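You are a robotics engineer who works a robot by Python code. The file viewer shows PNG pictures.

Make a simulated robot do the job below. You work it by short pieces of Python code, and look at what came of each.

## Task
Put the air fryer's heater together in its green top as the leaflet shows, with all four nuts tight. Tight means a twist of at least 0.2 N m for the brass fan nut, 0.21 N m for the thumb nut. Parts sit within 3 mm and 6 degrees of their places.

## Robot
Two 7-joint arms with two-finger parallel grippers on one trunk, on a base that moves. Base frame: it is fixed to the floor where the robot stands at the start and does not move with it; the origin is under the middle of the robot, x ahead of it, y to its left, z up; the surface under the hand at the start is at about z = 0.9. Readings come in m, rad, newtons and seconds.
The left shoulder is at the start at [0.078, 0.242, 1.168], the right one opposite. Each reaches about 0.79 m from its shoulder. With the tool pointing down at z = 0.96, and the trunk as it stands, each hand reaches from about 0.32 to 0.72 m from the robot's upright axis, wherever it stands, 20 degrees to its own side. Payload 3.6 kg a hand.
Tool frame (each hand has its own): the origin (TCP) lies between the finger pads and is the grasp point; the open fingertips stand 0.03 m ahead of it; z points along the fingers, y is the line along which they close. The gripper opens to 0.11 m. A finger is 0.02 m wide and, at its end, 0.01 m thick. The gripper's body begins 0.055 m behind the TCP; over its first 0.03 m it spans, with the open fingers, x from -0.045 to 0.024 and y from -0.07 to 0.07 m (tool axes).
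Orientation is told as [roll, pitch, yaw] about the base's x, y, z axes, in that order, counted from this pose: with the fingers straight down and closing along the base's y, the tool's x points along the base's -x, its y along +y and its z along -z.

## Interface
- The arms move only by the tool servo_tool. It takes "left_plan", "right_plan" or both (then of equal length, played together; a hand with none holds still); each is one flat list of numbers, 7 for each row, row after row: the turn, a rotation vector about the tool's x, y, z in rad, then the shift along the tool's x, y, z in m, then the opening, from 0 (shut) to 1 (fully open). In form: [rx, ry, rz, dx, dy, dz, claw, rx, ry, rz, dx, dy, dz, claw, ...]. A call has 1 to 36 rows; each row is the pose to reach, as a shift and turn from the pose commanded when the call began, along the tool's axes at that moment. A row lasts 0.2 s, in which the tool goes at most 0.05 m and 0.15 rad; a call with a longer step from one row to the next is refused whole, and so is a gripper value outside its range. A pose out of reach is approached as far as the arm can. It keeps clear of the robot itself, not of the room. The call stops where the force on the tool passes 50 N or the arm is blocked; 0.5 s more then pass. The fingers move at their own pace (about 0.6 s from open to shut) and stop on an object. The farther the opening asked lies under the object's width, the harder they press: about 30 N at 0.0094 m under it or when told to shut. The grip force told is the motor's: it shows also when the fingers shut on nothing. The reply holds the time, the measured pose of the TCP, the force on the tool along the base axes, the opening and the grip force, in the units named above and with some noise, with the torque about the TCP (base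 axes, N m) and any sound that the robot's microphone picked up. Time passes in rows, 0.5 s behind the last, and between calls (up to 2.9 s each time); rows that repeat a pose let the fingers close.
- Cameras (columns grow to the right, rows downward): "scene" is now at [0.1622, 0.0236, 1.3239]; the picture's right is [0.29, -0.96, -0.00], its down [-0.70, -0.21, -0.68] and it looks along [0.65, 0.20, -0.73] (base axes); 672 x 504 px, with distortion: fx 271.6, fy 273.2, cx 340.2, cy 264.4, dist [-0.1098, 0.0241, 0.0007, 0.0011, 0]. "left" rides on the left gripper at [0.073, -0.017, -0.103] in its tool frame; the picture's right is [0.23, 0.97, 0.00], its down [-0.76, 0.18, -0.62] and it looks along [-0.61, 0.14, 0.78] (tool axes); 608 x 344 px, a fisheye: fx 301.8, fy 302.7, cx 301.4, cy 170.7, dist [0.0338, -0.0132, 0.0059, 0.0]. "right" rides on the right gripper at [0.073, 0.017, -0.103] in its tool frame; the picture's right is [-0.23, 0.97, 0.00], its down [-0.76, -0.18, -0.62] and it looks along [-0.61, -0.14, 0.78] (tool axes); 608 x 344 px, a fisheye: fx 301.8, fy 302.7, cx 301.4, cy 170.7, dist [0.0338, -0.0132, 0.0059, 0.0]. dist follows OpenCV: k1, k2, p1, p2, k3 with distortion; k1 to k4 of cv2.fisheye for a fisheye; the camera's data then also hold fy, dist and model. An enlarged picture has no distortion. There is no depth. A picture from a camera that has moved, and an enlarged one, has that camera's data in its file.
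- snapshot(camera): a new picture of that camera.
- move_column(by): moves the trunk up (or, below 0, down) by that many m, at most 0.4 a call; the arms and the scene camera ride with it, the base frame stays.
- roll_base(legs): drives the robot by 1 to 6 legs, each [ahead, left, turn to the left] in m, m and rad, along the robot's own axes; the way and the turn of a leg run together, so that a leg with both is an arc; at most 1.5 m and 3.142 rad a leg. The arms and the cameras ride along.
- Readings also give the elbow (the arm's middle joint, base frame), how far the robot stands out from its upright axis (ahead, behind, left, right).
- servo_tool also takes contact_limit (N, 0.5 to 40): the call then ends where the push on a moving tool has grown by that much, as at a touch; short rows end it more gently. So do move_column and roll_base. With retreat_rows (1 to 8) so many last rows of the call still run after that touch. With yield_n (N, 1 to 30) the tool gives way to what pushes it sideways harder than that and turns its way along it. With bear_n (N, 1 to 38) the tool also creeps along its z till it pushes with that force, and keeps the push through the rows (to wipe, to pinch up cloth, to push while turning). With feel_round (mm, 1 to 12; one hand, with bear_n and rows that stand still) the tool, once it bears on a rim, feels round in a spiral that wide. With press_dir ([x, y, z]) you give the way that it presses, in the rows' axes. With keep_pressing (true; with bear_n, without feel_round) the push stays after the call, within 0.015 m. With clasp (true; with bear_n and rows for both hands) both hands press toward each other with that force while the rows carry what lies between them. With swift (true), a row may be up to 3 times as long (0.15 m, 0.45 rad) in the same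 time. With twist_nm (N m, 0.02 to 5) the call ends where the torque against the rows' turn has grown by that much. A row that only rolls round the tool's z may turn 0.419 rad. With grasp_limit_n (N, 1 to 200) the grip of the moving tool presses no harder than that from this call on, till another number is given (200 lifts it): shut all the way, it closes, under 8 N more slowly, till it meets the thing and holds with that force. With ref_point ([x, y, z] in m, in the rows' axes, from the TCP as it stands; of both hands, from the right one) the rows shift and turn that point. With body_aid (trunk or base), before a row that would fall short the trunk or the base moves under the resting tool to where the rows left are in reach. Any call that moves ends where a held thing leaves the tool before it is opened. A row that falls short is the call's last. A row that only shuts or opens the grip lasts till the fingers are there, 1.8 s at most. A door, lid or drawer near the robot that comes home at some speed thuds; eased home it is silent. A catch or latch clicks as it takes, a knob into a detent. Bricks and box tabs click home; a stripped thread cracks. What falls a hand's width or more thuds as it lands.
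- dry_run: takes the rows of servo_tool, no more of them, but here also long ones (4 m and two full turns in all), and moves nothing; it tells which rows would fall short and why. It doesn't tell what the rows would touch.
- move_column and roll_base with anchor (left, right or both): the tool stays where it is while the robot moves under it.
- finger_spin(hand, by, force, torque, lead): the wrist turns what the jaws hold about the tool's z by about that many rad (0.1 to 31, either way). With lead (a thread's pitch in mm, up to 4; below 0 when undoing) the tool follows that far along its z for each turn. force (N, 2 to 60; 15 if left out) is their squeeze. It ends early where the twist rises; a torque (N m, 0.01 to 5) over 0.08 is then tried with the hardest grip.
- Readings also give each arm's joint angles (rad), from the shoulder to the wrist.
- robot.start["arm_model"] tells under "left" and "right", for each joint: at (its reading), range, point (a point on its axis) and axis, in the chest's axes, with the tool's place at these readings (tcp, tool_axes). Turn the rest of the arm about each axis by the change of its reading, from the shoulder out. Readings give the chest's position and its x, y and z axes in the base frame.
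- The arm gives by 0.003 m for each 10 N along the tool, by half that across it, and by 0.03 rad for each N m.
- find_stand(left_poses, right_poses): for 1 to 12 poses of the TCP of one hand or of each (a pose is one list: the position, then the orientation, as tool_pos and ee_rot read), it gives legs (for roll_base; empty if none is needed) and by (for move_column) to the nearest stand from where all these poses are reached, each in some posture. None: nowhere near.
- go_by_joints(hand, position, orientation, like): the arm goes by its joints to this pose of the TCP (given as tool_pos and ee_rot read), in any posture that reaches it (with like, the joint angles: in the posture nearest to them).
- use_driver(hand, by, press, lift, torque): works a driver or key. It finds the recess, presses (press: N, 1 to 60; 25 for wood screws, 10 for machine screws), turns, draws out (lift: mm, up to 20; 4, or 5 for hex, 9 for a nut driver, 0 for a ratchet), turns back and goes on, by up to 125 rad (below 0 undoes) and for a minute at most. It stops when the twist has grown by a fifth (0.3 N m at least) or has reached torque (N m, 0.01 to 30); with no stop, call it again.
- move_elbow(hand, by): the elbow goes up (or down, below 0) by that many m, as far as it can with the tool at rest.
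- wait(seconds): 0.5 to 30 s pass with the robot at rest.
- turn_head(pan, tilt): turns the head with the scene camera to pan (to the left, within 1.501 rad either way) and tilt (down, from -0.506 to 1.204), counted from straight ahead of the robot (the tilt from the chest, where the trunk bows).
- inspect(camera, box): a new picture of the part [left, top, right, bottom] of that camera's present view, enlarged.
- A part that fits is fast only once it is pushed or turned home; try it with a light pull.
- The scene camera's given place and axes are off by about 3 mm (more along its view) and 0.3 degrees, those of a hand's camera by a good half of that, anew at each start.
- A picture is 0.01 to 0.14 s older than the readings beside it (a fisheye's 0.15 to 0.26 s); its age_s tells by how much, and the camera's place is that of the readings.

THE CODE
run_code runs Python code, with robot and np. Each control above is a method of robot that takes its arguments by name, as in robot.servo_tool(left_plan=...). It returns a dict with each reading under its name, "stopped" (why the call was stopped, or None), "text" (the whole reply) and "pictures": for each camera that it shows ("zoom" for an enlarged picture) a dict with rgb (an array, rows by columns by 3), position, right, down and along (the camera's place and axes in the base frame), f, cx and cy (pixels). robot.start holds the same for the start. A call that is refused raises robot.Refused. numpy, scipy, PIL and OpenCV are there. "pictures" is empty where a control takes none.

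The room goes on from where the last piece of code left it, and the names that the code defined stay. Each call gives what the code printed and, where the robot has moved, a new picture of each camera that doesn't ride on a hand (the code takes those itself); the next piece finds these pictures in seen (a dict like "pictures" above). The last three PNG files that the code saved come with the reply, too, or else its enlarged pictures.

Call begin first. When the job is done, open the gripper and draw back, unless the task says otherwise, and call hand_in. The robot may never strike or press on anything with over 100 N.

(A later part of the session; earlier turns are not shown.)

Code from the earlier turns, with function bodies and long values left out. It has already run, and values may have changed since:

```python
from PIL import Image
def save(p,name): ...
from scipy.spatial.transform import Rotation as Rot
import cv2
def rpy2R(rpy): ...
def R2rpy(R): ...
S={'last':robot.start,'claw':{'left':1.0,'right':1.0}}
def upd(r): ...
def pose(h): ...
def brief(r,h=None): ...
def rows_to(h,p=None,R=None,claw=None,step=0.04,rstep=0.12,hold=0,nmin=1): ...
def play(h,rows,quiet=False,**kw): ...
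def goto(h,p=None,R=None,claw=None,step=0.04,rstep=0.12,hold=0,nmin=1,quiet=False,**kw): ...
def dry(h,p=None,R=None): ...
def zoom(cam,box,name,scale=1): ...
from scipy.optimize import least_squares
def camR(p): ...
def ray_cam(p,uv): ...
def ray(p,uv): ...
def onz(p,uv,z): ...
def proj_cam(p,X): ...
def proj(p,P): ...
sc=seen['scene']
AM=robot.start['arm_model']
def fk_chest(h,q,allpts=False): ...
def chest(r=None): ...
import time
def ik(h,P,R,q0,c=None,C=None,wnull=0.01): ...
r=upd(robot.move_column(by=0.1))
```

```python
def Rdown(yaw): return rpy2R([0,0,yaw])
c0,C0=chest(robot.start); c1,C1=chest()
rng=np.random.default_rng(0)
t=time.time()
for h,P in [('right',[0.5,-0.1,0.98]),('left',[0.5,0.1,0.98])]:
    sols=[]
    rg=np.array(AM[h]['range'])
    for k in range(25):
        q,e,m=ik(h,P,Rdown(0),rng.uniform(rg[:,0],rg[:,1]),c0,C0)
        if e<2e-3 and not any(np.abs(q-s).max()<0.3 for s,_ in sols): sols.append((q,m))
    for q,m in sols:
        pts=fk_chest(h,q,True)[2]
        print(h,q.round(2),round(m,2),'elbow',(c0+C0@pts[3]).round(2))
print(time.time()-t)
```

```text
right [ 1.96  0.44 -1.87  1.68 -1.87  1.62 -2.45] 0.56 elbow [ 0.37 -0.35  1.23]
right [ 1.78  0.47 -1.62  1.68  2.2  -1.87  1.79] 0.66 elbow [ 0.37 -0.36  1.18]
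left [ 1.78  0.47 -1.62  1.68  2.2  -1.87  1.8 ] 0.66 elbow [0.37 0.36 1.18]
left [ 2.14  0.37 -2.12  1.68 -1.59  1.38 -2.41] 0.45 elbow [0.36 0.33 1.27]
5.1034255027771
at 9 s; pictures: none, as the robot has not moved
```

```python
qB=np.array([1.78,0.47,-1.62,1.68,2.2,-1.87,1.8]); qA=np.array([1.96,0.44,-1.87,1.68,-1.87,1.62,-2.45])
for nm,(c,C) in [('low',(c0,C0)),('high',(c1,C1))]:
  for fam,q0 in [('B',qB),('A',qA)]:
    print(nm,fam)
    for P in [[0.42,0.05,0.98],[0.42,0.3,0.98],[0.6,0.05,0.98],[0.62,0.3,0.98],[0.5,0.2,1.1]]:
        out=[]
        for yaw in [-1.57,-0.8,0,0.8,1.57]:
            q,e,m=ik('left',P,Rdown(yaw),q0,c,C)
            out.append('%5.2f(q7 %5.2f)'%(m if e<5e-3 else -1,q[6]))
        print(P,out)
print(onz(sc,(168,272),0.8),onz(sc,(168,272),0.9))
```

```text
low B
[0.42, 0.05, 0.98] [' 0.59(q7  0.53)', ' 0.59(q7  1.29)', ' 0.59(q7  2.05)', ' 0.30(q7  2.71)', ' 0.00(q7  3.00)']
[0.42, 0.3, 0.98] [' 0.40(q7  0.01)', ' 0.40(q7  0.78)', ' 0.40(q7  1.57)', ' 0.40(q7  2.34)', ' 0.00(q7  3.00)']
[0.6, 0.05, 0.98] [' 0.51(q7 -0.02)', ' 0.51(q7  0.75)', ' 0.52(q7  1.54)', ' 0.52(q7  2.31)', ' 0.03(q7  2.97)']
[0.62, 0.3, 0.98] [' 0.75(q7 -0.43)', ' 0.75(q7  0.34)', ' 0.75(q7  1.14)', ' 0.73(q7  1.92)', ' 0.38(q7  2.62)']
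[0.5, 0.2, 1.1] [' 0.32(q7  0.12)', ' 0.32(q7  0.89)', ' 0.32(q7  1.67)', ' 0.31(q7  2.40)', ' 0.01(q7  3.00)']
low A
[0.42, 0.05, 0.98] ['-1.00(q7 -3.00)', ' 0.11(q7 -2.89)', ' 0.59(q7 -2.11)', ' 0.59(q7 -1.33)', ' 0.59(q7 -0.56)']
[0.42, 0.3, 0.98] ['-1.00(q7 -3.00)', '-1.00(q7 -3.00)', ' 0.25(q7 -2.75)', ' 0.40(q7 -1.98)', ' 0.40(q7 -1.21)']
[0.6, 0.05, 0.98] ['-1.00(q7 -3.00)', '-1.00(q7 -3.00)', ' 0.19(q7 -2.82)', ' 0.51(q7 -2.03)', ' 0.51(q7 -1.26)']
[0.62, 0.3, 0.98] ['-1.00(q7 -3.00)', '-1.00(q7 -3.00)', '-1.00(q7 -3.00)', ' 0.56(q7 -2.44)', ' 0.76(q7 -1.68)']
[0.5, 0.2, 1.1] ['-1.00(q7 -3.00)', '-1.00(q7 -3.00)', ' 0.20(q7 -2.80)', ' 0.79(q7 -2.02)', ' 0.81(q7 -1.25)']
high B
[0.42, 0.05, 0.98] [' 0.76(q7  0.40)', ' 0.76(q7  1.17)', ' 0.76(q7  1.95)', ' 0.31(q7  2.69)', ' 0.00(q7  3.00)']
[0.42, 0.3, 0.98] [' 0.57(q7 -0.15)', ' 0.57(q7  0.62)', ' 0.57(q7  1.42)', ' 0.57(q7  2.21)', ' 0.06(q7  2.95)']
[0.6, 0.05, 0.98] [' 0.34(q7 -0.37)', ' 0.34(q7  0.40)', ' 0.34(q7  1.20)', ' 0.34(q7  2.00)', ' 0.24(q7  2.77)']
[0.62, 0.3, 0.98] [' 0.69(q7 -0.72)', ' 0.69(q7  0.05)', ' 0.70(q7  0.85)', ' 0.70(q7  1.65)', ' 0.60(q7  2.40)']
[0.5, 0.2, 1.1] [' 0.62(q7  0.02)', ' 0.62(q7  0.79)', ' 0.62(q7  1.58)', ' 0.61(q7  2.32)', ' 0.06(q7  2.95)']
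high A
[0.42, 0.05, 0.98] ['-1.00(q7 -3.00)', ' 0.13(q7 -2.87)', ' 0.63(q7 -2.12)', ' 0.68(q7 -1.34)', ' 0.68(q7 -0.57)']
[0.42, 0.3, 0.98] ['-1.00(q7 -3.00)', '-1.00(q7 -3.00)', ' 0.34(q7 -2.66)', ' 0.57(q7 -1.90)', ' 0.57(q7 -1.14)']
[0.6, 0.05, 0.98] ['-1.00(q7 -3.00)', '-1.00(q7 -3.00)', ' 0.03(q7 -2.97)', ' 0.35(q7 -2.18)', ' 0.35(q7 -1.41)']
[0.62, 0.3, 0.98] ['-1.00(q7 -3.00)', '-1.00(q7 -3.00)', '-1.00(q7 -3.00)', ' 0.47(q7 -2.53)', ' 0.70(q7 -1.76)']
[0.5, 0.2, 1.1] ['-1.00(q7 -3.00)', '-1.00(q7 -3.00)', ' 0.28(q7 -2.72)', ' 0.75(q7 -1.94)', ' 0.77(q7 -1.18)']
[0.2683619 0.7121182 0.8      ] [0.24615754 0.58530825 0.9       ]
at 9 s; pictures: none, as the robot has not moved
```

```python
def chk(h,r,p,R=None,tol=0.004):
    e=np.linalg.norm(np.array(r[h+'_tool_pos'])-p)
    if e>tol: print('!! short by',round(e,4),r[h+'_joint angles'])
    return e<=tol
def mv(p,R=None,h='left',**kw):
    r=goto(h,p,R,**kw); chk(h,r,np.array(p)); return r
r=mv([0.47,0.38,1.16],Rdown(0.14))
print(r['left_joint angles'],r['chest position'])
p=robot.snapshot(camera='left')['pictures']['left']; Image.fromarray(p['rgb']).resize((1216,688),Image.LANCZOS).save('a.png')
z=zoom('left',[250,30,450,143],'z1.png',2);print(z['rgb'].shape,{k:v for k,v in z.items() if k!='rgb'},{k:v for k,v in p.items() if k!='rgb'})
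```

```text
left pos [0.4696, 0.3816, 1.1594] rot [0.002, -0.002, 0.136] F [0.1, 0.7, 0.1] M [0.03, -0.02, -0.01] w 0.1101 gf 0.0
[2.246, 1.047, -2.124, 1.655, 2.431, -1.843, 1.241] [0.0307, -0.0013, 1.2707]
(608, 608, 3) {'position': array([0.4006, 0.354 , 1.2626]), 'right': array([-0.3591,  0.9332,  0.0012]), 'down': array([0.7276, 0.2792, 0.6266]), 'along': array([ 0.5845,  0.226 , -0.7793]), 'f': 801.9, 'cx': 147.4, 'cy': 558.2, 'age_s': 0.241} {'position': array([0.4006, 0.354 , 1.2626]), 'right': array([-0.3591,  0.9332,  0.0012]), 'down': array([0.7276, 0.2792, 0.6266]), 'along': array([ 0.5845,  0.226 , -0.7793]), 'f': 301.8, 'cx': 301.4, 'cy': 170.7, 'fy': 302.7, 'dist': array([ 0.0338, -0.0132,  0.0059,  0.    ]), 'model': 'fisheye', 'age_s': 0.241}
at 11 s; pictures: scene, a.png, z1.png
```

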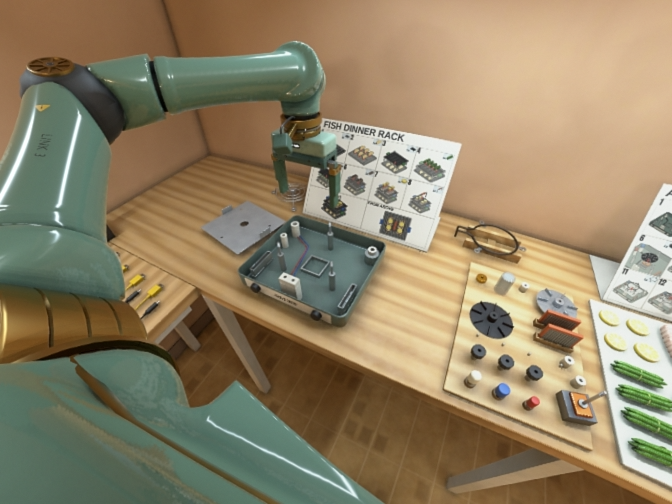

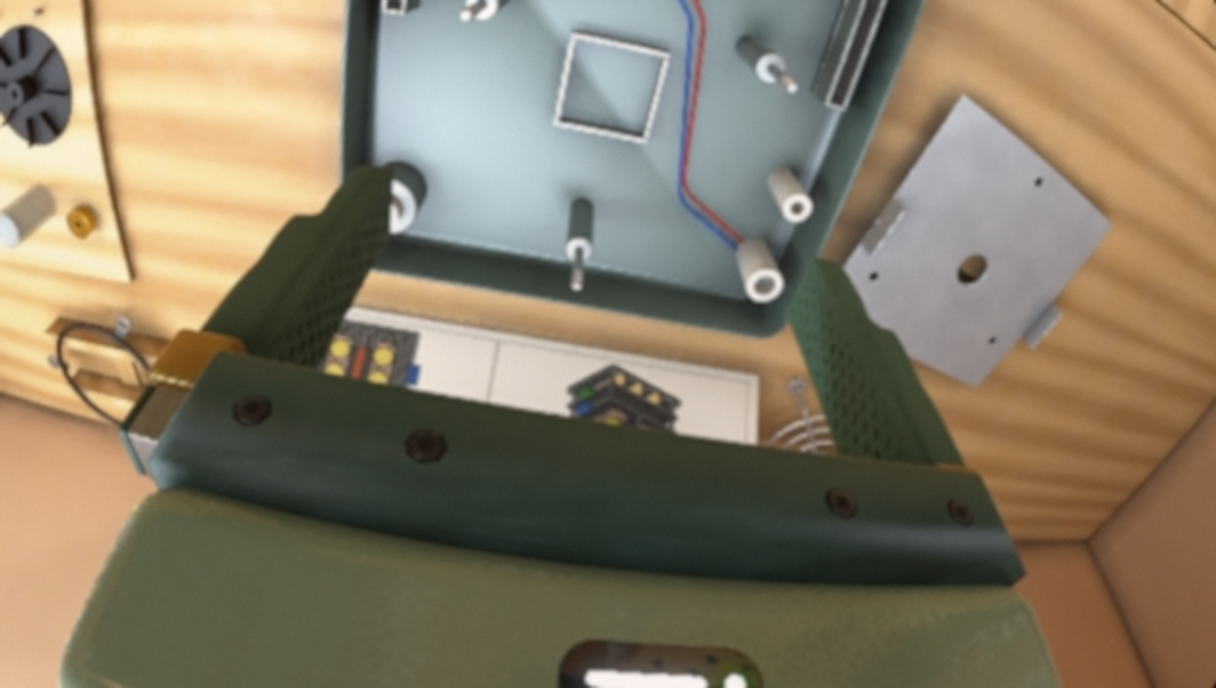

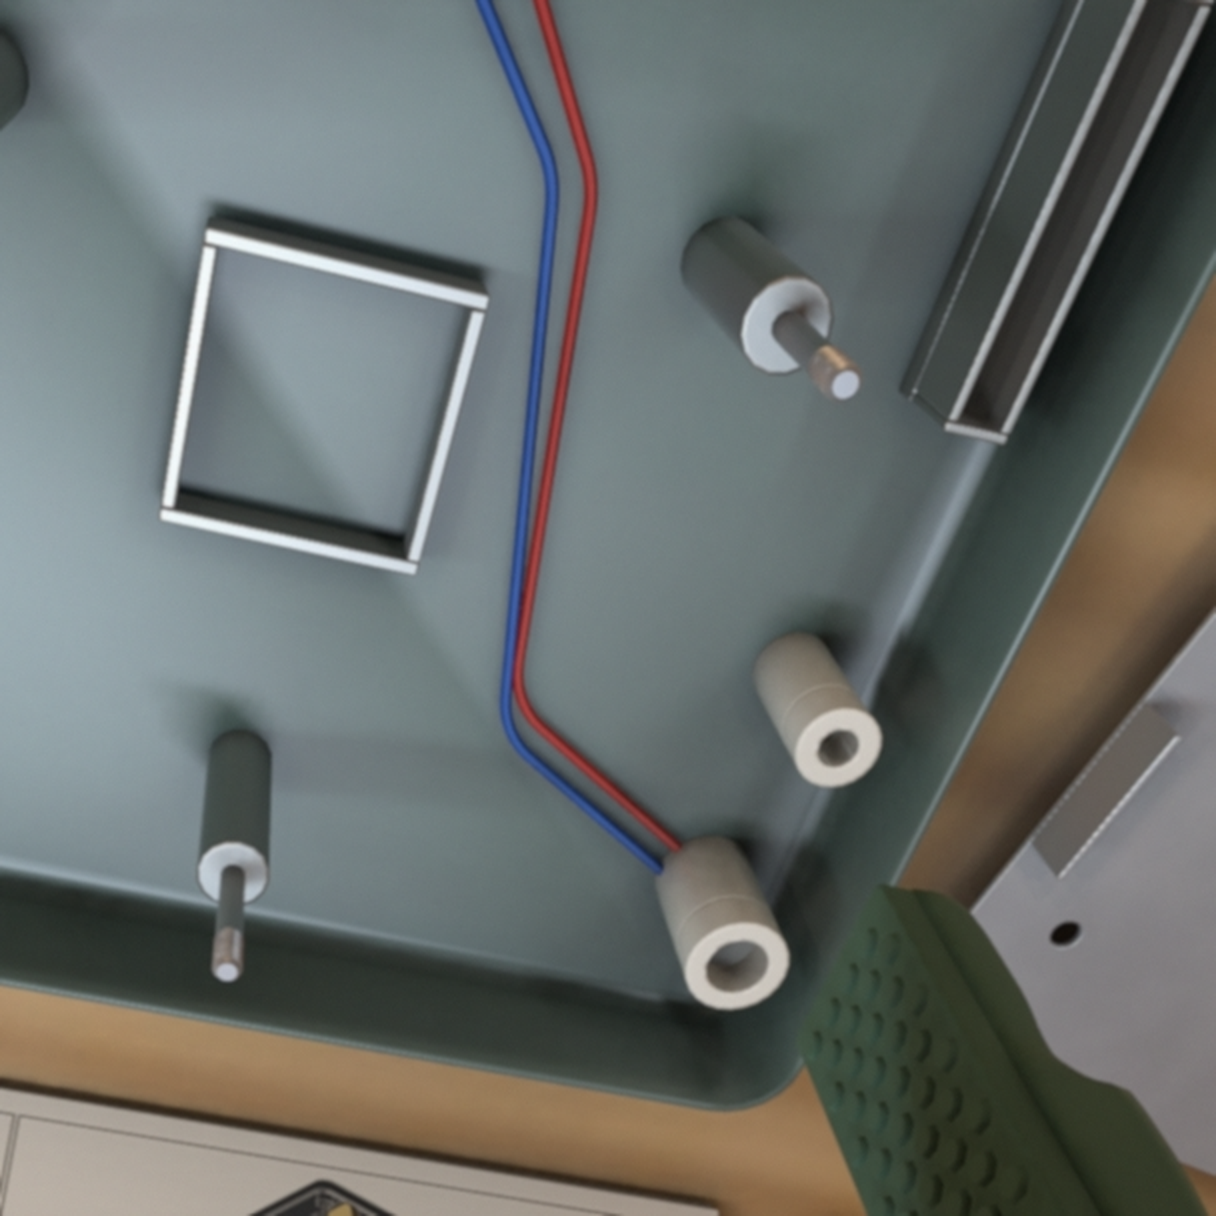

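```python
zh=z
zs=zoom('scene',[235,208,391,325],'z2.png',2); print({k:v for k,v in zs.items() if k!='rgb'})
```

```text
{'position': array([0.1141, 0.0468, 1.4276]), 'right': array([ 5.818e-01, -8.133e-01, -2.000e-04]), 'down': array([-0.5829, -0.4168, -0.6975]), 'along': array([ 0.5672,  0.4059, -0.7166]), 'f': 1148.6, 'cx': 455.5, 'cy': 243.8, 'age_s': 0.048}
at 11 s; pictures: z2.png
```

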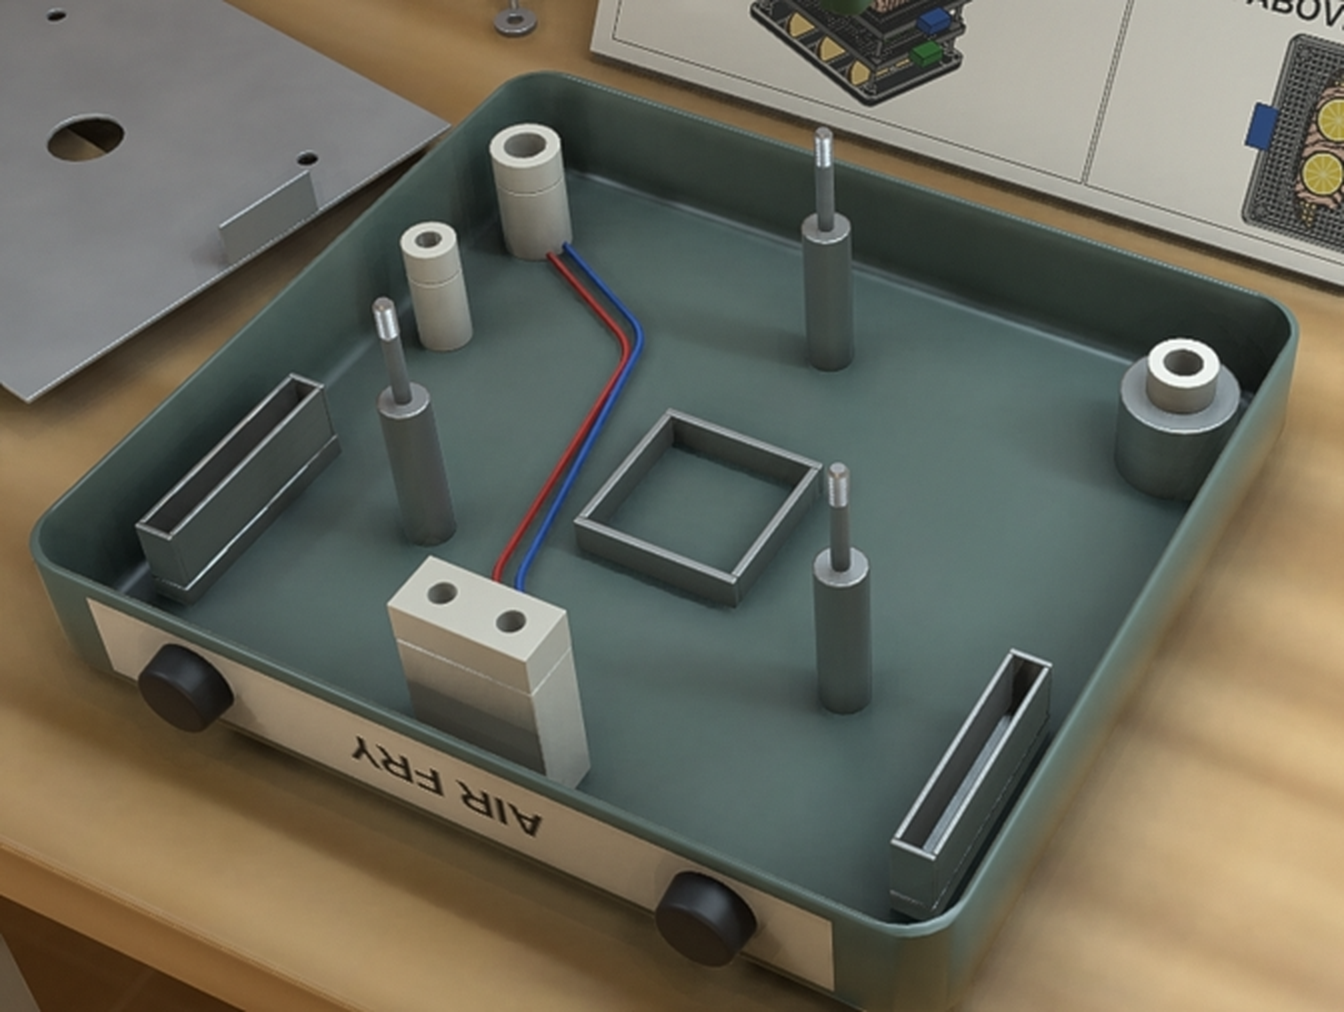

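```python
def tri(obs):
    A=np.zeros((3,3));b=np.zeros(3);L=[]
    for p,uv in obs:
        d=ray(p,uv)[0];o=np.array(p['position']);M=np.eye(3)-np.outer(d,d);A+=M;b+=M@o;L.append((M,o))
    X=np.linalg.solve(A,b); return X,[round(float(np.linalg.norm(M@(X-o)))*1000,2) for M,o in L]
def h2(uv,s=2): return (np.array(uv,float)+.5)/s-.5
pairs={'blue':((736,965),(525,145)),'red':((838,747),(428,239)),'tipB':((226,971),(823,132)),'tipL':((845,384),(383,303)),'shB':((234,872),(826,227)),'shL':((786,325),(403,398)),
'f1':((488,297),(574,520)),'f2':((207,229),(736,582)),'f3':((161,517),(823,465)),'f4':((415,573),(670,409)),'slotLfar':((1005,441),(294,375)),'platehole':((1065,933),(307,158))}
for k,(a,b) in pairs.items():
    X,e=tri([(zh,h2(a)),(zs,h2(b))]); print(k,X.round(4),e)
```

```text
blue [0.5629 0.5332 0.9346] [1.12, 1.12]
red [0.5045 0.5236 0.9357] [0.89, 0.89]
tipB [0.5722 0.4068 0.9908] [1.8, 1.8]
tipL [0.4331 0.4618 0.9896] [0.76, 0.76]
shB [0.5719 0.407  0.9524] [1.43, 1.43]
shL [0.4328 0.4613 0.9524] [1.01, 1.01]
f1 [0.4543 0.418  0.9076] [1.35, 1.35]
f2 [0.4632 0.361  0.9077] [1.08, 1.08]
f3 [0.5194 0.37   0.9071] [1.43, 1.43]
f4 [0.5114 0.427  0.9061] [1.25, 1.25]
slotLfar [0.4392 0.5237 0.9231] [0.12, 0.12]
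platehole [0.5403 0.6278 0.9004] [0.55, 0.55]
at 11 s; pictures: none, as the robot has not moved
```

```python
from scipy import ndimage as ndi
MNT={'left':dict(t=np.array([0.073,-0.017,-0.103]))}
def ortho(p,C,half=0.015,res=1e-4,yaw=0.):
    n=int(round(half/res)); g=(np.arange(-n,n+1))*res
    a,b=np.meshgrid(-g,-g,indexing='ij')  # row-> -x , col -> -y
    c,s=np.cos(yaw),np.sin(yaw)
    P=np.stack([C[0]+c*a-s*b,C[1]+s*a+c*b,np.full_like(a,C[2])],-1).reshape(-1,3)
    X=(P-p['position'])@camR(p)
    if p.get('model'): uv=proj_cam(p,X)
    else: uv=X[:,:2]/X[:,2:3]*p['f']+[p['cx'],p['cy']]
    uv=uv.reshape(2*n+1,2*n+1,2).astype(np.float32)
    return cv2.remap(p['rgb'],uv[...,0],uv[...,1],cv2.INTER_CUBIC,borderValue=(255,0,255))
def fitcirc(p,C,r,sign=1,search=0.004,res=1e-4,rtol=0.0008,fixr=False,arc=None):
    # sign=+1: brighter outside ; -1 brighter inside ; 0 any
    half=r+search+0.003; im=ortho(p,C,half,res); n=im.shape[0]//2
    g=ndi.gaussian_filter(im.astype(float).mean(2),1.5)
    gy,gx=np.gradient(g)
    th=np.linspace(0,2*np.pi,72,endpoint=False)
    if arc is not None: th=th[arc(np.stack([-np.sin(th),-np.cos(th)],1))]
    s=int(search/res); best=None
    cc=np.arange(-s,s+1,2); cy,cx=np.meshgrid(cc+n,cc+n,indexing='ij')
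    for rr in np.arange(r-rtol,r+rtol+1e-9,2e-4)/res:
        sc=0
        for t in th:
            yy=np.round(cy+rr*np.sin(t)).astype(int);xx=np.round(cx+rr*np.cos(t)).astype(int)
            d=gx[yy,xx]*np.cos(t)+gy[yy,xx]*np.sin(t)
            sc=sc+np.tanh((d*sign if sign else np.abs(d))/4)
        k=np.unravel_index(np.argmax(sc),sc.shape)
        if best is None or sc[k]>best[0]: best=(sc[k],cx[k],cy[k],rr)
    q=np.array(best[1:],float)
    for it in range(2):
        pts=[];dr=np.arange(-4,4.01,0.25)
        for t in th:
            xx=q[0]+(q[2]+dr)*np.cos(t);yy=q[1]+(q[2]+dr)*np.sin(t)
            d=ndi.map_coordinates(gx,[yy,xx],order=1)*np.cos(t)+ndi.map_coordinates(gy,[yy,xx],order=1)*np.sin(t)
            d=d*sign if sign else np.abs(d); k=np.argmax(d)
            if 0<k<len(dr)-1 and d[k]>0.8:
                w=np.clip(d-0.6*d[k],0,None); pts.append(((xx*w).sum()/w.sum(),(yy*w).sum()/w.sum()))
        pts=np.array(pts)
        if len(pts)<10: return None
        sres=least_squares(lambda q:np.hypot(pts[:,0]-q[0],pts[:,1]-q[1])-(r/res if fixr else q[2]),q,loss='soft_l1',f_scale=0.5); q=sres.x
        if fixr:q[2]=r/res
    X=np.array([C[0]-(q[1]-n)*res,C[1]-(q[0]-n)*res,C[2]])
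    vis=im.copy(); cv2.circle(vis,(int(q[0]*16),int(q[1]*16)),int(q[2]*16),(255,0,0),1,cv2.LINE_AA,4)
    return dict(X=X,r=q[2]*res,uv=proj(p,X)[0],rms=np.sqrt(np.mean(sres.fun**2))*res,n=len(pts)/len(th),score=best[0]/len(th),vis=vis)
def sheet(ims,name,cols=6,size=200):
    ims=[cv2.resize(i,(size,int(size*i.shape[0]/i.shape[1])),interpolation=cv2.INTER_AREA if i.shape[1]>size else cv2.INTER_CUBIC) for i in ims]
    H=max(i.shape[0] for i in ims); rows=(len(ims)+cols-1)//cols
    o=np.zeros((rows*H,min(cols,len(ims))*size,3),np.uint8)
    for k,i in enumerate(ims): o[k//cols*H:k//cols*H+i.shape[0],k%cols*size:k%cols*size+size]=i
    Image.fromarray(o).save(name)
CAMSZ={'scene':(672,504),'left':(608,344),'right':(608,344)}
def snap(cam): return robot.snapshot(camera=cam)['pictures'][cam]
def zoomat(cam,P,w=100,full=None):
    full=full or snap(cam); u,v=proj(full,P)[0]; W,H=CAMSZ[cam]
    hw=w/2; hh=hw*(0.75 if cam=='scene' else 1)
    if not(8<u<W-8 and 8<v<H-8): return None
    u=np.clip(u,hw,W-hw);v=np.clip(v,hh,H-hh)
    z=robot.inspect(camera=cam,box=[float(u-hw),float(v-hh),float(u+hw),float(v+hh)])['pictures']['zoom']; z['cam']=cam
    return z
F={'blue':[0.5629,0.5332,0.9346],'red':[0.5045,0.5236,0.9357],'tipB':[0.5722,0.4068,0.9908],'tipL':[0.4331,0.4618,0.9896]}
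F['tipR']=onz(zs,h2((838,468)),0.990);F['bulb']=onz(zs,h2((1183,362)),0.94);F['tL']=onz(zs,h2((441,593)),0.965);F['tR']=onz(zs,h2((511,621)),0.965)
print(F)
t=time.time();ims=[]
full=snap('left')
for k,(r_,sg) in {'blue':(0.006,1),'red':(0.0035,1),'tipB':(0.002,-1),'tipL':(0.002,-1)}.items():
    z=zoomat('left',F[k],full=full); f=fitcirc(z,F[k],r_,sg); print(k,{a:b for a,b in f.items() if a!='vis'},z['f']); ims.append(f['vis'])
sheet(ims,'a.png',size=300); print(time.time()-t)
```

```text
{'blue': [0.5629, 0.5332, 0.9346], 'red': [0.5045, 0.5236, 0.9357], 'tipB': [0.5722, 0.4068, 0.9908], 'tipL': [0.4331, 0.4618, 0.9896], 'tipR': array([0.45512164, 0.31507225, 0.99      ]), 'bulb': array([0.59424058, 0.28592026, 0.94      ]), 'tL': array([0.37458485, 0.38888881, 0.965     ]), 'tR': array([0.37814983, 0.36679254, 0.965     ])}
blue {'X': array([0.56327562, 0.53257868, 0.9346    ]), 'r': np.float64(0.0068296353509207436), 'uv': array([281.12784188, 314.86214509]), 'rms': np.float64(0.00014935160996482335), 'n': 0.5833333333333334, 'score': np.float64(0.5855282583932432)} 1651.5
red {'X': array([0.5053738 , 0.52322191, 0.9357    ]), 'r': np.float64(0.004459509497893448), 'uv': array([272.44081946, 330.83146484]), 'rms': np.float64(4.020642366208698e-05), 'n': 1.0, 'score': np.float64(0.9810290193093972)} 1530.8
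tipB {'X': array([0.57427222, 0.40635085, 0.9908    ]), 'r': np.float64(0.0020841592840815256), 'uv': array([300.79339682, 318.64044227]), 'rms': np.float64(6.02760710043252e-05), 'n': 0.9583333333333334, 'score': np.float64(0.9894313877096906)} 1778.9
tipL {'X': array([0.43369612, 0.46130491, 0.9896    ]), 'r': np.float64(0.0020467891313062105), 'uv': array([268.27903469, 308.893628  ]), 'rms': np.float64(7.632892140842745e-06), 'n': 1.0, 'score': np.float64(0.9987566898866201)} 1374.6
9.40299654006958
at 11 s; pictures: a.png
```

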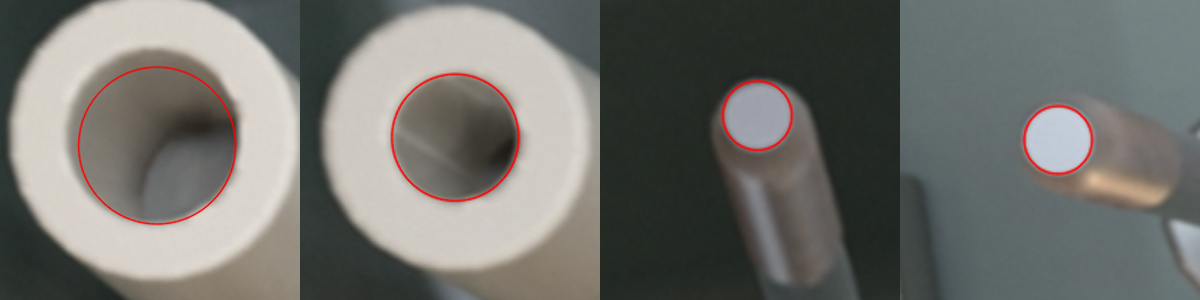

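```python
RAD={'blue':(0.0075,1),'red':(0.0045,1),'bulb':(0.0058,1),'tL':(0.0042,1),'tR':(0.0042,1),'tipB':(0.002,-1),'tipL':(0.002,-1),'tipR':(0.002,-1)}
def visible_left(full,P):
    u,v=proj(full,P)[0]
    if not(15<u<593 and 12<v<168+ (u-150)*0.14): return False
    if 90<u<205 and v>75+max(0,(170-u))*0.6: return False
    if 385<u<490 and v>118+max(0,u-420)*0.7: return False
    return True
OBS=[]
def collect(cam,names,tag,search=0.004):
    full=snap(cam); ims=[]
    for k in names:
        if cam=='left' and not visible_left(full,F[k]): continue
        z=zoomat(cam,F[k],w=100 if cam!='scene' else 110,full=full)
        if z is None: continue
        f=fitcirc(z,np.array(F[k]),*RAD[k],search=search)
        if f is None: continue
        OBS.append(dict(cam=cam,name=k,p=z,tag=tag,f=f,rd=S['last']))
        v=f['vis'].copy(); cv2.putText(v,'%d %s %.2f'%(len(OBS)-1,k,f['score']),(2,16),0,0.5,(255,255,0),1); ims.append(v)
    return ims
ims=[];t=time.time()
poses=[([0.47,0.38,1.16],[0,0,0.14]),([0.40,0.38,1.16],[0,0,0.14]),([0.45,0.40,1.14],[0,0,-0.8]),([0.49,0.45,1.15],[0,0,-1.6]),([0.48,0.33,1.15],[0,0,0.9])]
for i,(P,rpy) in enumerate(poses):
    r=mv(P,rpy2R(rpy),hold=2); ims+=collect('left',RAD,i)
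sheet(ims,'a.png',cols=8,size=170); print(time.time()-t)
```

```text
left pos [0.4707, 0.3802, 1.1614] rot [0.002, -0.002, 0.136] F [-1.1, 0.5, 0.2] M [-0.02, 0.03, 0.01] w 0.1101 gf 0.0
left pos [0.3989, 0.38, 1.1581] rot [0.001, 0.002, 0.147] F [-0.7, 0.5, -0.1] M [0.01, 0.01, 0.02] w 0.1101 gf 0.0
left pos [0.4497, 0.3983, 1.1436] rot [0.001, 0.0, -0.801] F [0.2, -0.8, 0.1] M [0.0, 0.03, 0.02] w 0.1101 gf 0.1
left pos [0.4907, 0.4515, 1.1485] rot [-0.002, 0.002, -1.6] F [-0.2, 0.4, -0.3] M [0.01, -0.03, -0.01] w 0.1101 gf 0.0
left pos [0.4808, 0.3298, 1.1516] rot [0.0, -0.001, 0.9] F [-0.1, -0.5, 0.6] M [-0.05, 0.01, -0.02] w 0.1101 gf 0.0
79.06449151039124
at 21 s; pictures: scene, a.png
```

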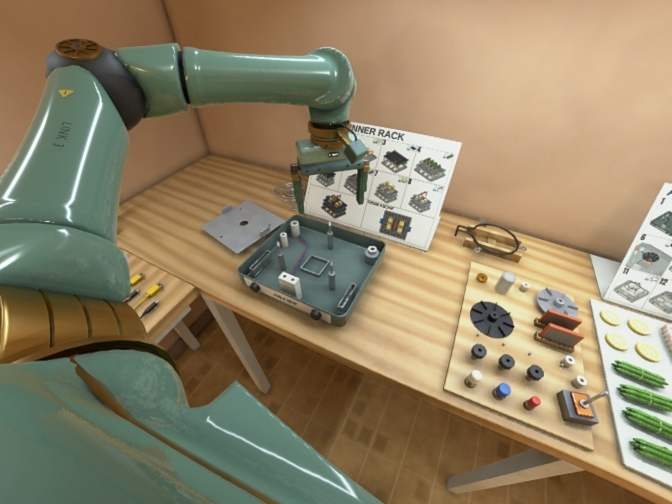

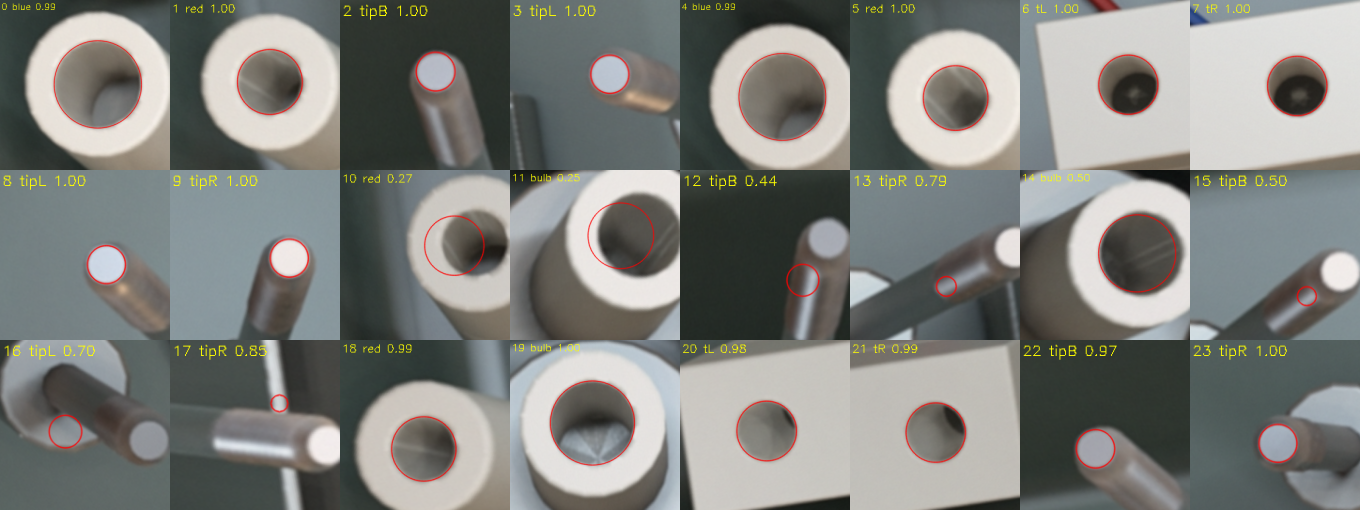

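```python
for o in OBS:
    if o['f']['score']<0.93: o['f']=fitcirc(o['p'],np.array(F[o['name']]),*RAD[o['name']],search=0.009,rtol=0.0004)
print([round(o['f']['score'],2) for o in OBS])
CAL={'left':np.zeros(6),'scene':np.zeros(6),'right':np.zeros(6)}
def corr(p,cam=None,d=None):
    cam=cam or p['cam']; d=CAL[cam] if d is None else d
    raw=p.get('raw',p)
    Rc=camR(raw); U,_,Vt=np.linalg.svd(Rc); Rc=U@Vt
    q=dict(raw); q['raw']=raw; q['cam']=cam; q['position']=np.array(raw['position'])+Rc@d[3:]
    Rn=Rc@Rot.from_rotvec(d[:3]).as_matrix(); q['right'],q['down'],q['along']=Rn.T
    return q
def BA(obs,cams,verbose=True):
    names=sorted({o['name'] for o in obs})
    x0=np.r_[np.concatenate([CAL[c] for c in cams]),np.concatenate([F[n] for n in names])]
    def res(x,det=False):
        out=[]
        for o in obs:
            d=x[6*cams.index(o['cam']):][:6] if o['cam'] in cams else CAL[o['cam']]
            p=corr(o['p'],o['cam'],d); X=x[6*len(cams)+3*names.index(o['name']):][:3]
            Xc=(X-p['position'])@camR(p); uv=o['f']['uv']
            e=(Xc[:2]-Xc[2]*(uv-[p['cx'],p['cy']])/p['f'])*1000
            out.append(e*(1 if o['cam']!='scene' else 0.7))
        if det: return np.array(out)
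        pri=np.concatenate([x[6*i:6*i+6]/np.array([.005]*3+[.003]*3)*0.2 for i in range(len(cams))]+[[]])
        return np.r_[np.concatenate(out),pri]
    s=least_squares(res,x0,loss='soft_l1',f_scale=0.5,x_scale=1e-3)
    for i,c in enumerate(cams): CAL[c]=s.x[6*i:6*i+6]; print(c,'rot mrad',(CAL[c][:3]*1e3).round(1),'t mm',(CAL[c][3:]*1e3).round(2))
    for i,n in enumerate(names): F[n]=s.x[6*len(cams)+3*i:][:3]; print(n,F[n].round(4))
    e=res(s.x,True); print('rms',np.sqrt((e**2).mean()))
    if verbose:
        for o,ee in zip(obs,e): print(o['tag'],o['name'],ee.round(2),round(o['f']['r']*1e3,2),end=' | ')
    return s
s=BA([o for o in OBS if o['f']['score']>0.9],['left'])
```

```text
[np.float64(0.99), np.float64(1.0), np.float64(1.0), np.float64(1.0), np.float64(0.99), np.float64(1.0), np.float64(1.0), np.float64(1.0), np.float64(1.0), np.float64(1.0), np.float64(1.0), np.float64(1.0), np.float64(1.0), np.float64(1.0), np.float64(1.0), np.float64(1.0), np.float64(0.99), np.float64(1.0), np.float64(0.99), np.float64(1.0), np.float64(0.98), np.float64(0.99), np.float64(0.97), np.float64(1.0)]
left rot mrad [-10.5   2.5 -11.8] t mm [ -0.4  -10.03  -5.01]
blue [0.5585 0.5323 0.9266]
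bulb [0.5971 0.2807 0.931 ]
red [0.4982 0.521  0.93  ]
tL [0.369  0.3826 0.9561]
tR [0.3727 0.3602 0.9561]
tipB [0.5708 0.4047 0.9831]
tipL [0.4273 0.4596 0.979 ]
tipR [0.4512 0.3074 0.9829]
rms 0.4456534078216639
0 blue [0.19 0.12] 7.48 | 0 red [0.63 0.18] 4.42 | 0 tipB [0.35 0.06] 2.06 | 0 tipL [0.19 0.2 ] 2.03 | 1 blue [-0.19 -0.12] 7.44 | 1 red [-0.13  0.59] 4.4 | 1 tL [0.13 0.22] 3.92 | 1 tR [0.13 0.2 ] 3.93 | 1 tipL [ 0.01 -0.29] 2.02 | 1 tipR [ 0.28 -0.06] 2.03 | 2 red [-0.64 -0.53] 4.47 | 2 bulb [ 0.9  -1.35] 6.37 | 2 tipB [ 0.21 -0.85] 2.07 | 2 tipR [ 0.36 -0.32] 2.08 | 3 bulb [-0.29  0.71] 6.32 | 3 tipB [-0.22  0.59] 2.03 | 3 tipL [0.11 0.15] 2.02 | 3 tipR [-0.24  0.89] 2.06 | 4 red [-0.3  -0.21] 4.38 | 4 bulb [-0.33  0.01] 6.37 | 4 tL [ 0.06 -0.25] 3.95 | 4 tR [ 0.05 -0.22] 3.93 | 4 tipB [-1.19 -0.02] 2.04 | 4 tipR [-0.43 -0.1 ] 2.02 |
at 21 s; pictures: none, as the robot has not moved
```

```python
F0={'blue':[0.5629,0.5332,0.9346],'red':[0.5045,0.5236,0.9357],'tipB':[0.5722,0.4068,0.9908],'tipL':[0.4331,0.4618,0.9896],'tipR':[0.4551,0.315,0.99],'bulb':[0.5955,0.284,0.94],'tL':[0.3746,0.3889,0.965],'tR':[0.378,0.3668,0.965]}
F={k:np.array(v) for k,v in F0.items()}
CAL['left']=np.zeros(6)
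ims=[];t=time.time()
poses=[([0.46,0.38,1.22],[0,0.3,0.14]),([0.44,0.40,1.09],[0,0.3,0.14]),([0.40,0.42,1.07],[0,0,0.14]),([0.46,0.33,1.14],[0.3,0.15,0.14]),([0.46,0.46,1.14],[-0.3,0.15,0.14]),([0.50,0.44,1.12],[0,0.25,-1.4]),([0.50,0.40,1.16],[0,0.25,-2.4]),([0.47,0.38,1.16],[0,0,0.14])]
for i,(P,rpy) in enumerate(poses):
    r=mv(P,rpy2R(rpy),hold=2); ims+=collect('left',RAD,i+5,search=0.008)
sheet(ims,'a.png',cols=9,size=150); print(time.time()-t)
```

```text
left pos [0.4631, 0.3694, 1.2045] rot [0.017, 0.243, 0.298] F [-0.8, 0.0, -0.2] M [0.03, -0.01, 0.0] w 0.1101 gf 0.1
!! short by 0.019 [2.194, 0.923, -2.026, 1.422, 2.854, -2.262, 1.562]
left pos [0.4413, 0.4009, 1.0907] rot [-0.005, 0.299, 0.142] F [1.0, -0.3, 0.9] M [-0.01, -0.01, 0.02] w 0.1101 gf 0.1
left pos [0.3999, 0.4203, 1.0705] rot [0.001, -0.002, 0.136] F [-0.1, -0.6, 0.1] M [-0.02, 0.02, 0.0] w 0.1101 gf 0.0
left pos [0.4598, 0.3289, 1.1395] rot [0.305, 0.152, 0.144] F [0.2, -0.1, 0.0] M [-0.01, -0.03, -0.01] w 0.1101 gf 0.2
left pos [0.4607, 0.4596, 1.1385] rot [-0.304, 0.148, 0.138] F [0.6, 0.5, 0.0] M [-0.01, 0.02, 0.0] w 0.1101 gf 0.1
left pos [0.4992, 0.4402, 1.1208] rot [0.0, 0.253, -1.399] F [0.5, 0.0, 0.4] M [-0.02, 0.01, 0.01] w 0.1101 gf 0.0
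left pos [0.5001, 0.4019, 1.1593] rot [0.002, 0.251, -2.397] F [0.0, 0.1, 0.5] M [0.0, 0.0, 0.02] w 0.1101 gf 0.0
left pos [0.4695, 0.3794, 1.1601] rot [0.004, 0.002, 0.137] F [0.2, 0.3, -1.1] M [0.03, -0.02, -0.01] w 0.1101 gf 0.1
119.52804160118103
at 40 s; pictures: scene, a.png
```

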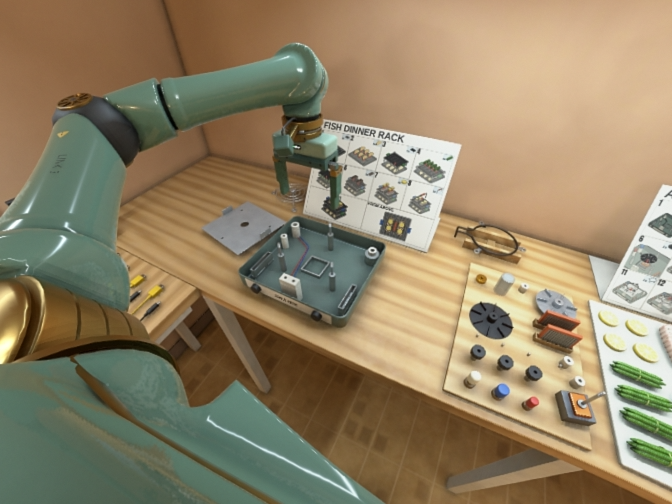

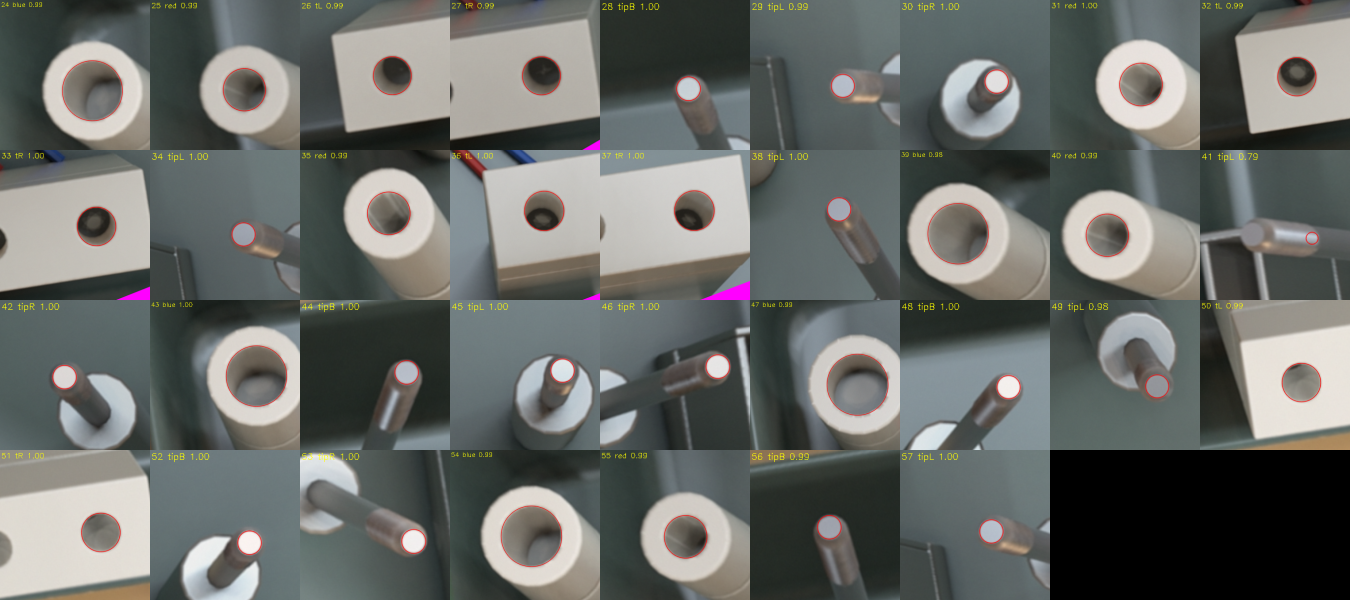

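```python
good=[o for o in OBS if o['f']['score']>0.9]
s=BA(good,['left'])
```

```text
left rot mrad [-8.3 -2.6 -4.9] t mm [ 0.97 -0.4  -7.32]
blue [0.5556 0.525  0.9507]
bulb [0.5929 0.2839 0.95  ]
red [0.4992 0.5163 0.9495]
tL [0.3737 0.3841 0.9739]
tR [0.3771 0.3623 0.9741]
tipB [0.5683 0.4037 1.0011]
tipL [0.4306 0.4575 0.9975]
tipR [0.453  0.311  1.0007]
rms 0.8558270122085683
0 blue [ 0.47 -0.37] 7.48 | 0 red [ 0.49 -0.99] 4.42 | 0 tipB [-0.1 -0.7] 2.06 | 0 tipL [-0.01 -1.07] 2.03 | 1 blue [-1.08  2.33] 7.44 | 1 red [-1.08  1.85] 4.4 | 1 tL [-0.72  1.7 ] 3.92 | 1 tR [-0.74  1.76] 3.93 | 1 tipL [-1.07  1.28] 2.02 | 1 tipR [-0.4   2.07] 2.03 | 2 red [ 0.24 -1.49] 4.47 | 2 bulb [ 1.41 -1.52] 6.37 | 2 tipB [ 1.03 -0.97] 2.07 | 2 tipR [ 1.05 -0.29] 2.08 | 3 bulb [-0.33  0.75] 6.32 | 3 tipB [-0.31  0.73] 2.03 | 3 tipL [-0.42  0.37] 2.02 | 3 tipR [0.05 1.22] 2.06 | 4 red [-0.02  0.12] 4.38 | 4 bulb [-0.37  0.01] 6.37 | 4 tL [ 0.   -0.43] 3.95 | 4 tR [-0.03 -0.43] 3.93 | 4 tipB [-1.14  0.41] 2.04 | 4 tipR [-0.91  0.21] 2.02 | 5 blue [1.04 0.12] 7.44 | 5 red [ 1.05 -0.34] 4.39 | 5 tL [ 0.99 -0.91] 3.86 | 5 tR [ 0.91 -0.93] 3.87 | 5 tipB [0.49 0.12] 2.07 | 5 tipL [0.41 0.04] 2.02 | 5 tipR [ 0.7  -0.24] 2.04 | 6 red [-0.11 -0.07] 4.43 | 6 tL [0.62 0.23] 3.9 | 6 tR [0.63 0.17] 3.93 | 6 tipL [-0.22  0.49] 2.03 | 7 red [-0.05  0.36] 4.43 | 7 tL [ 0.17 -0.08] 4.01 | 7 tR [ 0.12 -0.05] 4.04 | 7 tipL [ 0.08 -0.88] 2.04 | 8 blue [-1.36  0.03] 7.5 | 8 red [-1.49 -0.38] 4.4 | 8 tipR [-2.39 -0.16] 2.05 | 9 blue [ 0.19 -0.4 ] 7.5 | 9 tipB [ 0.38 -0.39] 2.06 | 9 tipL [ 1.72 -0.33] 2.04 | 9 tipR [ 0.35 -1.41] 2.07 | 10 blue [-0.56 -0.94] 7.56 | 10 tipB [ 0.33 -0.3 ] 2.02 | 10 tipL [ 0.23 -0.21] 2.01 | 11 tL [0.35 0.01] 3.93 | 11 tR [ 0.24 -0.  ] 3.94 | 11 tipB [0.16 0.82] 2.06 | 11 tipR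 [-0.46 -0.06] 2.08 | 12 blue [-1.46  1.67] 7.51 | 12 red [-0.87  1.5 ] 4.43 | 12 tipB [-1.    0.57] 2.06 | 12 tipL [-0.16  1.64] 2.03 |
at 40 s; pictures: none, as the robot has not moved
```

```python
def show(o):
    p=corr(o['p'],o['cam']); X=onz(p,o['f']['uv'],F[o['name']][2]); print(o['tag'],o['name'],((X-F[o['name']])*1e3).round(2)[:2],o['p']['position'],o['p']['along'],o['p']['age_s'])
for o in OBS:
    if o['tag'] in (0,12): show(o)
r=upd(robot.wait(seconds=2)); brief(r,'left')
n=len(OBS); collect('left',['blue','red','tipB','tipL'],13,search=0.008)
for o in OBS[n:]: show(o)
for t_ in range(14):
    o=[o for o in OBS if o['tag']==t_][0]; print(t_,o['rd']['left_joint angles'],o['rd']['chest position'],o['rd']['chest axes'][0])
```

```text
0 blue [ 0.55 -0.2 ] [0.4025 0.3523 1.2631] [ 0.5831  0.2266 -0.7801] 0.241
0 red [1.09 0.15] [0.4025 0.3523 1.2631] [ 0.5831  0.2266 -0.7801] 0.241
0 tipB [0.76 0.38] [0.4025 0.3523 1.2631] [ 0.5831  0.2266 -0.7801] 0.241
0 tipL [0.85 0.58] [0.4025 0.3523 1.2631] [ 0.5831  0.2266 -0.7801] 0.241
12 blue [-2.26  0.31] [0.4011 0.3509 1.263 ] [ 0.5793  0.2273 -0.7828] 0.26
12 red [-1.7 -0.1] [0.4011 0.3509 1.263 ] [ 0.5793  0.2273 -0.7828] 0.26
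12 tipB [-1.01  0.7 ] [0.4011 0.3509 1.263 ] [ 0.5793  0.2273 -0.7828] 0.26
12 tipL [-1.37 -0.71] [0.4011 0.3509 1.263 ] [ 0.5793  0.2273 -0.7828] 0.26
left pos [0.4695, 0.3796, 1.1601] rot [0.003, 0.001, 0.135] F [-0.5, -0.5, -0.3] M [-0.03, -0.01, -0.01] w 0.1101 gf 0.0
13 blue [-0.6  -0.55] [0.4011 0.3512 1.263 ] [ 0.5797  0.2261 -0.7829] 0.228
13 red [-0.1  -0.19] [0.4011 0.3512 1.263 ] [ 0.5797  0.2261 -0.7829] 0.228
13 tipB [-0.42 -0.26] [0.4011 0.3512 1.263 ] [ 0.5797  0.2261 -0.7829] 0.228
13 tipL [-0.35  0.12] [0.4011 0.3512 1.263 ] [ 0.5797  0.2261 -0.7829] 0.228
0 [2.248, 1.044, -2.124, 1.655, 2.433, -1.845, 1.244] [0.0311, -0.001, 1.2706] [0.9965, 0.0, -0.083]
1 [2.374, 1.25, -2.161, 1.955, 2.435, -1.936, 1.417] [0.0307, -0.0009, 1.2706] [0.9966, 0.0, -0.0827]
2 [2.142, 1.164, -1.997, 1.73, 2.374, -1.909, 0.335] [0.0309, -0.0011, 1.2708] [0.9966, 0.0, -0.0828]
3 [1.976, 1.108, -1.81, 1.421, 2.374, -2.018, -0.63] [0.0309, -0.001, 1.2708] [0.9966, 0.0, -0.0828]
4 [2.236, 0.927, -2.147, 1.677, 2.431, -1.742, 2.066] [0.0304, 0.0004, 1.2682] [0.9964, 0.0, -0.0844]
5 [2.194, 0.923, -2.026, 1.422, 2.854, -2.262, 1.562] [0.0284, -0.0, 1.2727] [0.9967, 0.0, -0.0815]
6 [1.922, 1.058, -1.955, 1.513, 2.576, -2.073, 1.264] [0.0282, -0.0003, 1.2727] [0.9967, 0.0, -0.0814]
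7 [1.888, 1.374, -1.876, 1.92, 2.145, -1.791, 1.234] [0.0281, 0.0001, 1.2727] [0.9967, 0.0, -0.0813]
8 [2.058, 0.824, -1.998, 1.656, 2.531, -2.194, 1.648] [0.0289, 0.0017, 1.2734] [0.9967, 0.0001, -0.0811]
9 [1.897, 1.19, -1.768, 1.3, 2.686, -2.077, 0.998] [0.0296, -0.0005, 1.2731] [0.9967, 0.0, -0.0815]
10 [1.707, 1.025, -1.546, 1.475, 2.187, -2.243, -0.175] [0.0293, -0.0001, 1.2735] [0.9967, 0.0, -0.0811]
11 [1.613, 1.089, -1.292, 1.696, 2.101, -2.183, -1.077] [0.0293, -0.0002, 1.2735] [0.9967, 0.0, -0.0811]
12 [1.991, 1.093, -1.778, 1.656, 2.41, -2.032, 1.37] [0.0294, -0.0002, 1.2735] [0.9967, 0.0, -0.0811]
13 [1.99, 1.091, -1.778, 1.655, 2.41, -2.032, 1.368] [0.0294, -0.0002, 1.2735] [0.9967, 0.0, -0.0811]
at 42 s; pictures: scene, 130_zoom.png, 131_zoom.png, 132_zoom.png
```

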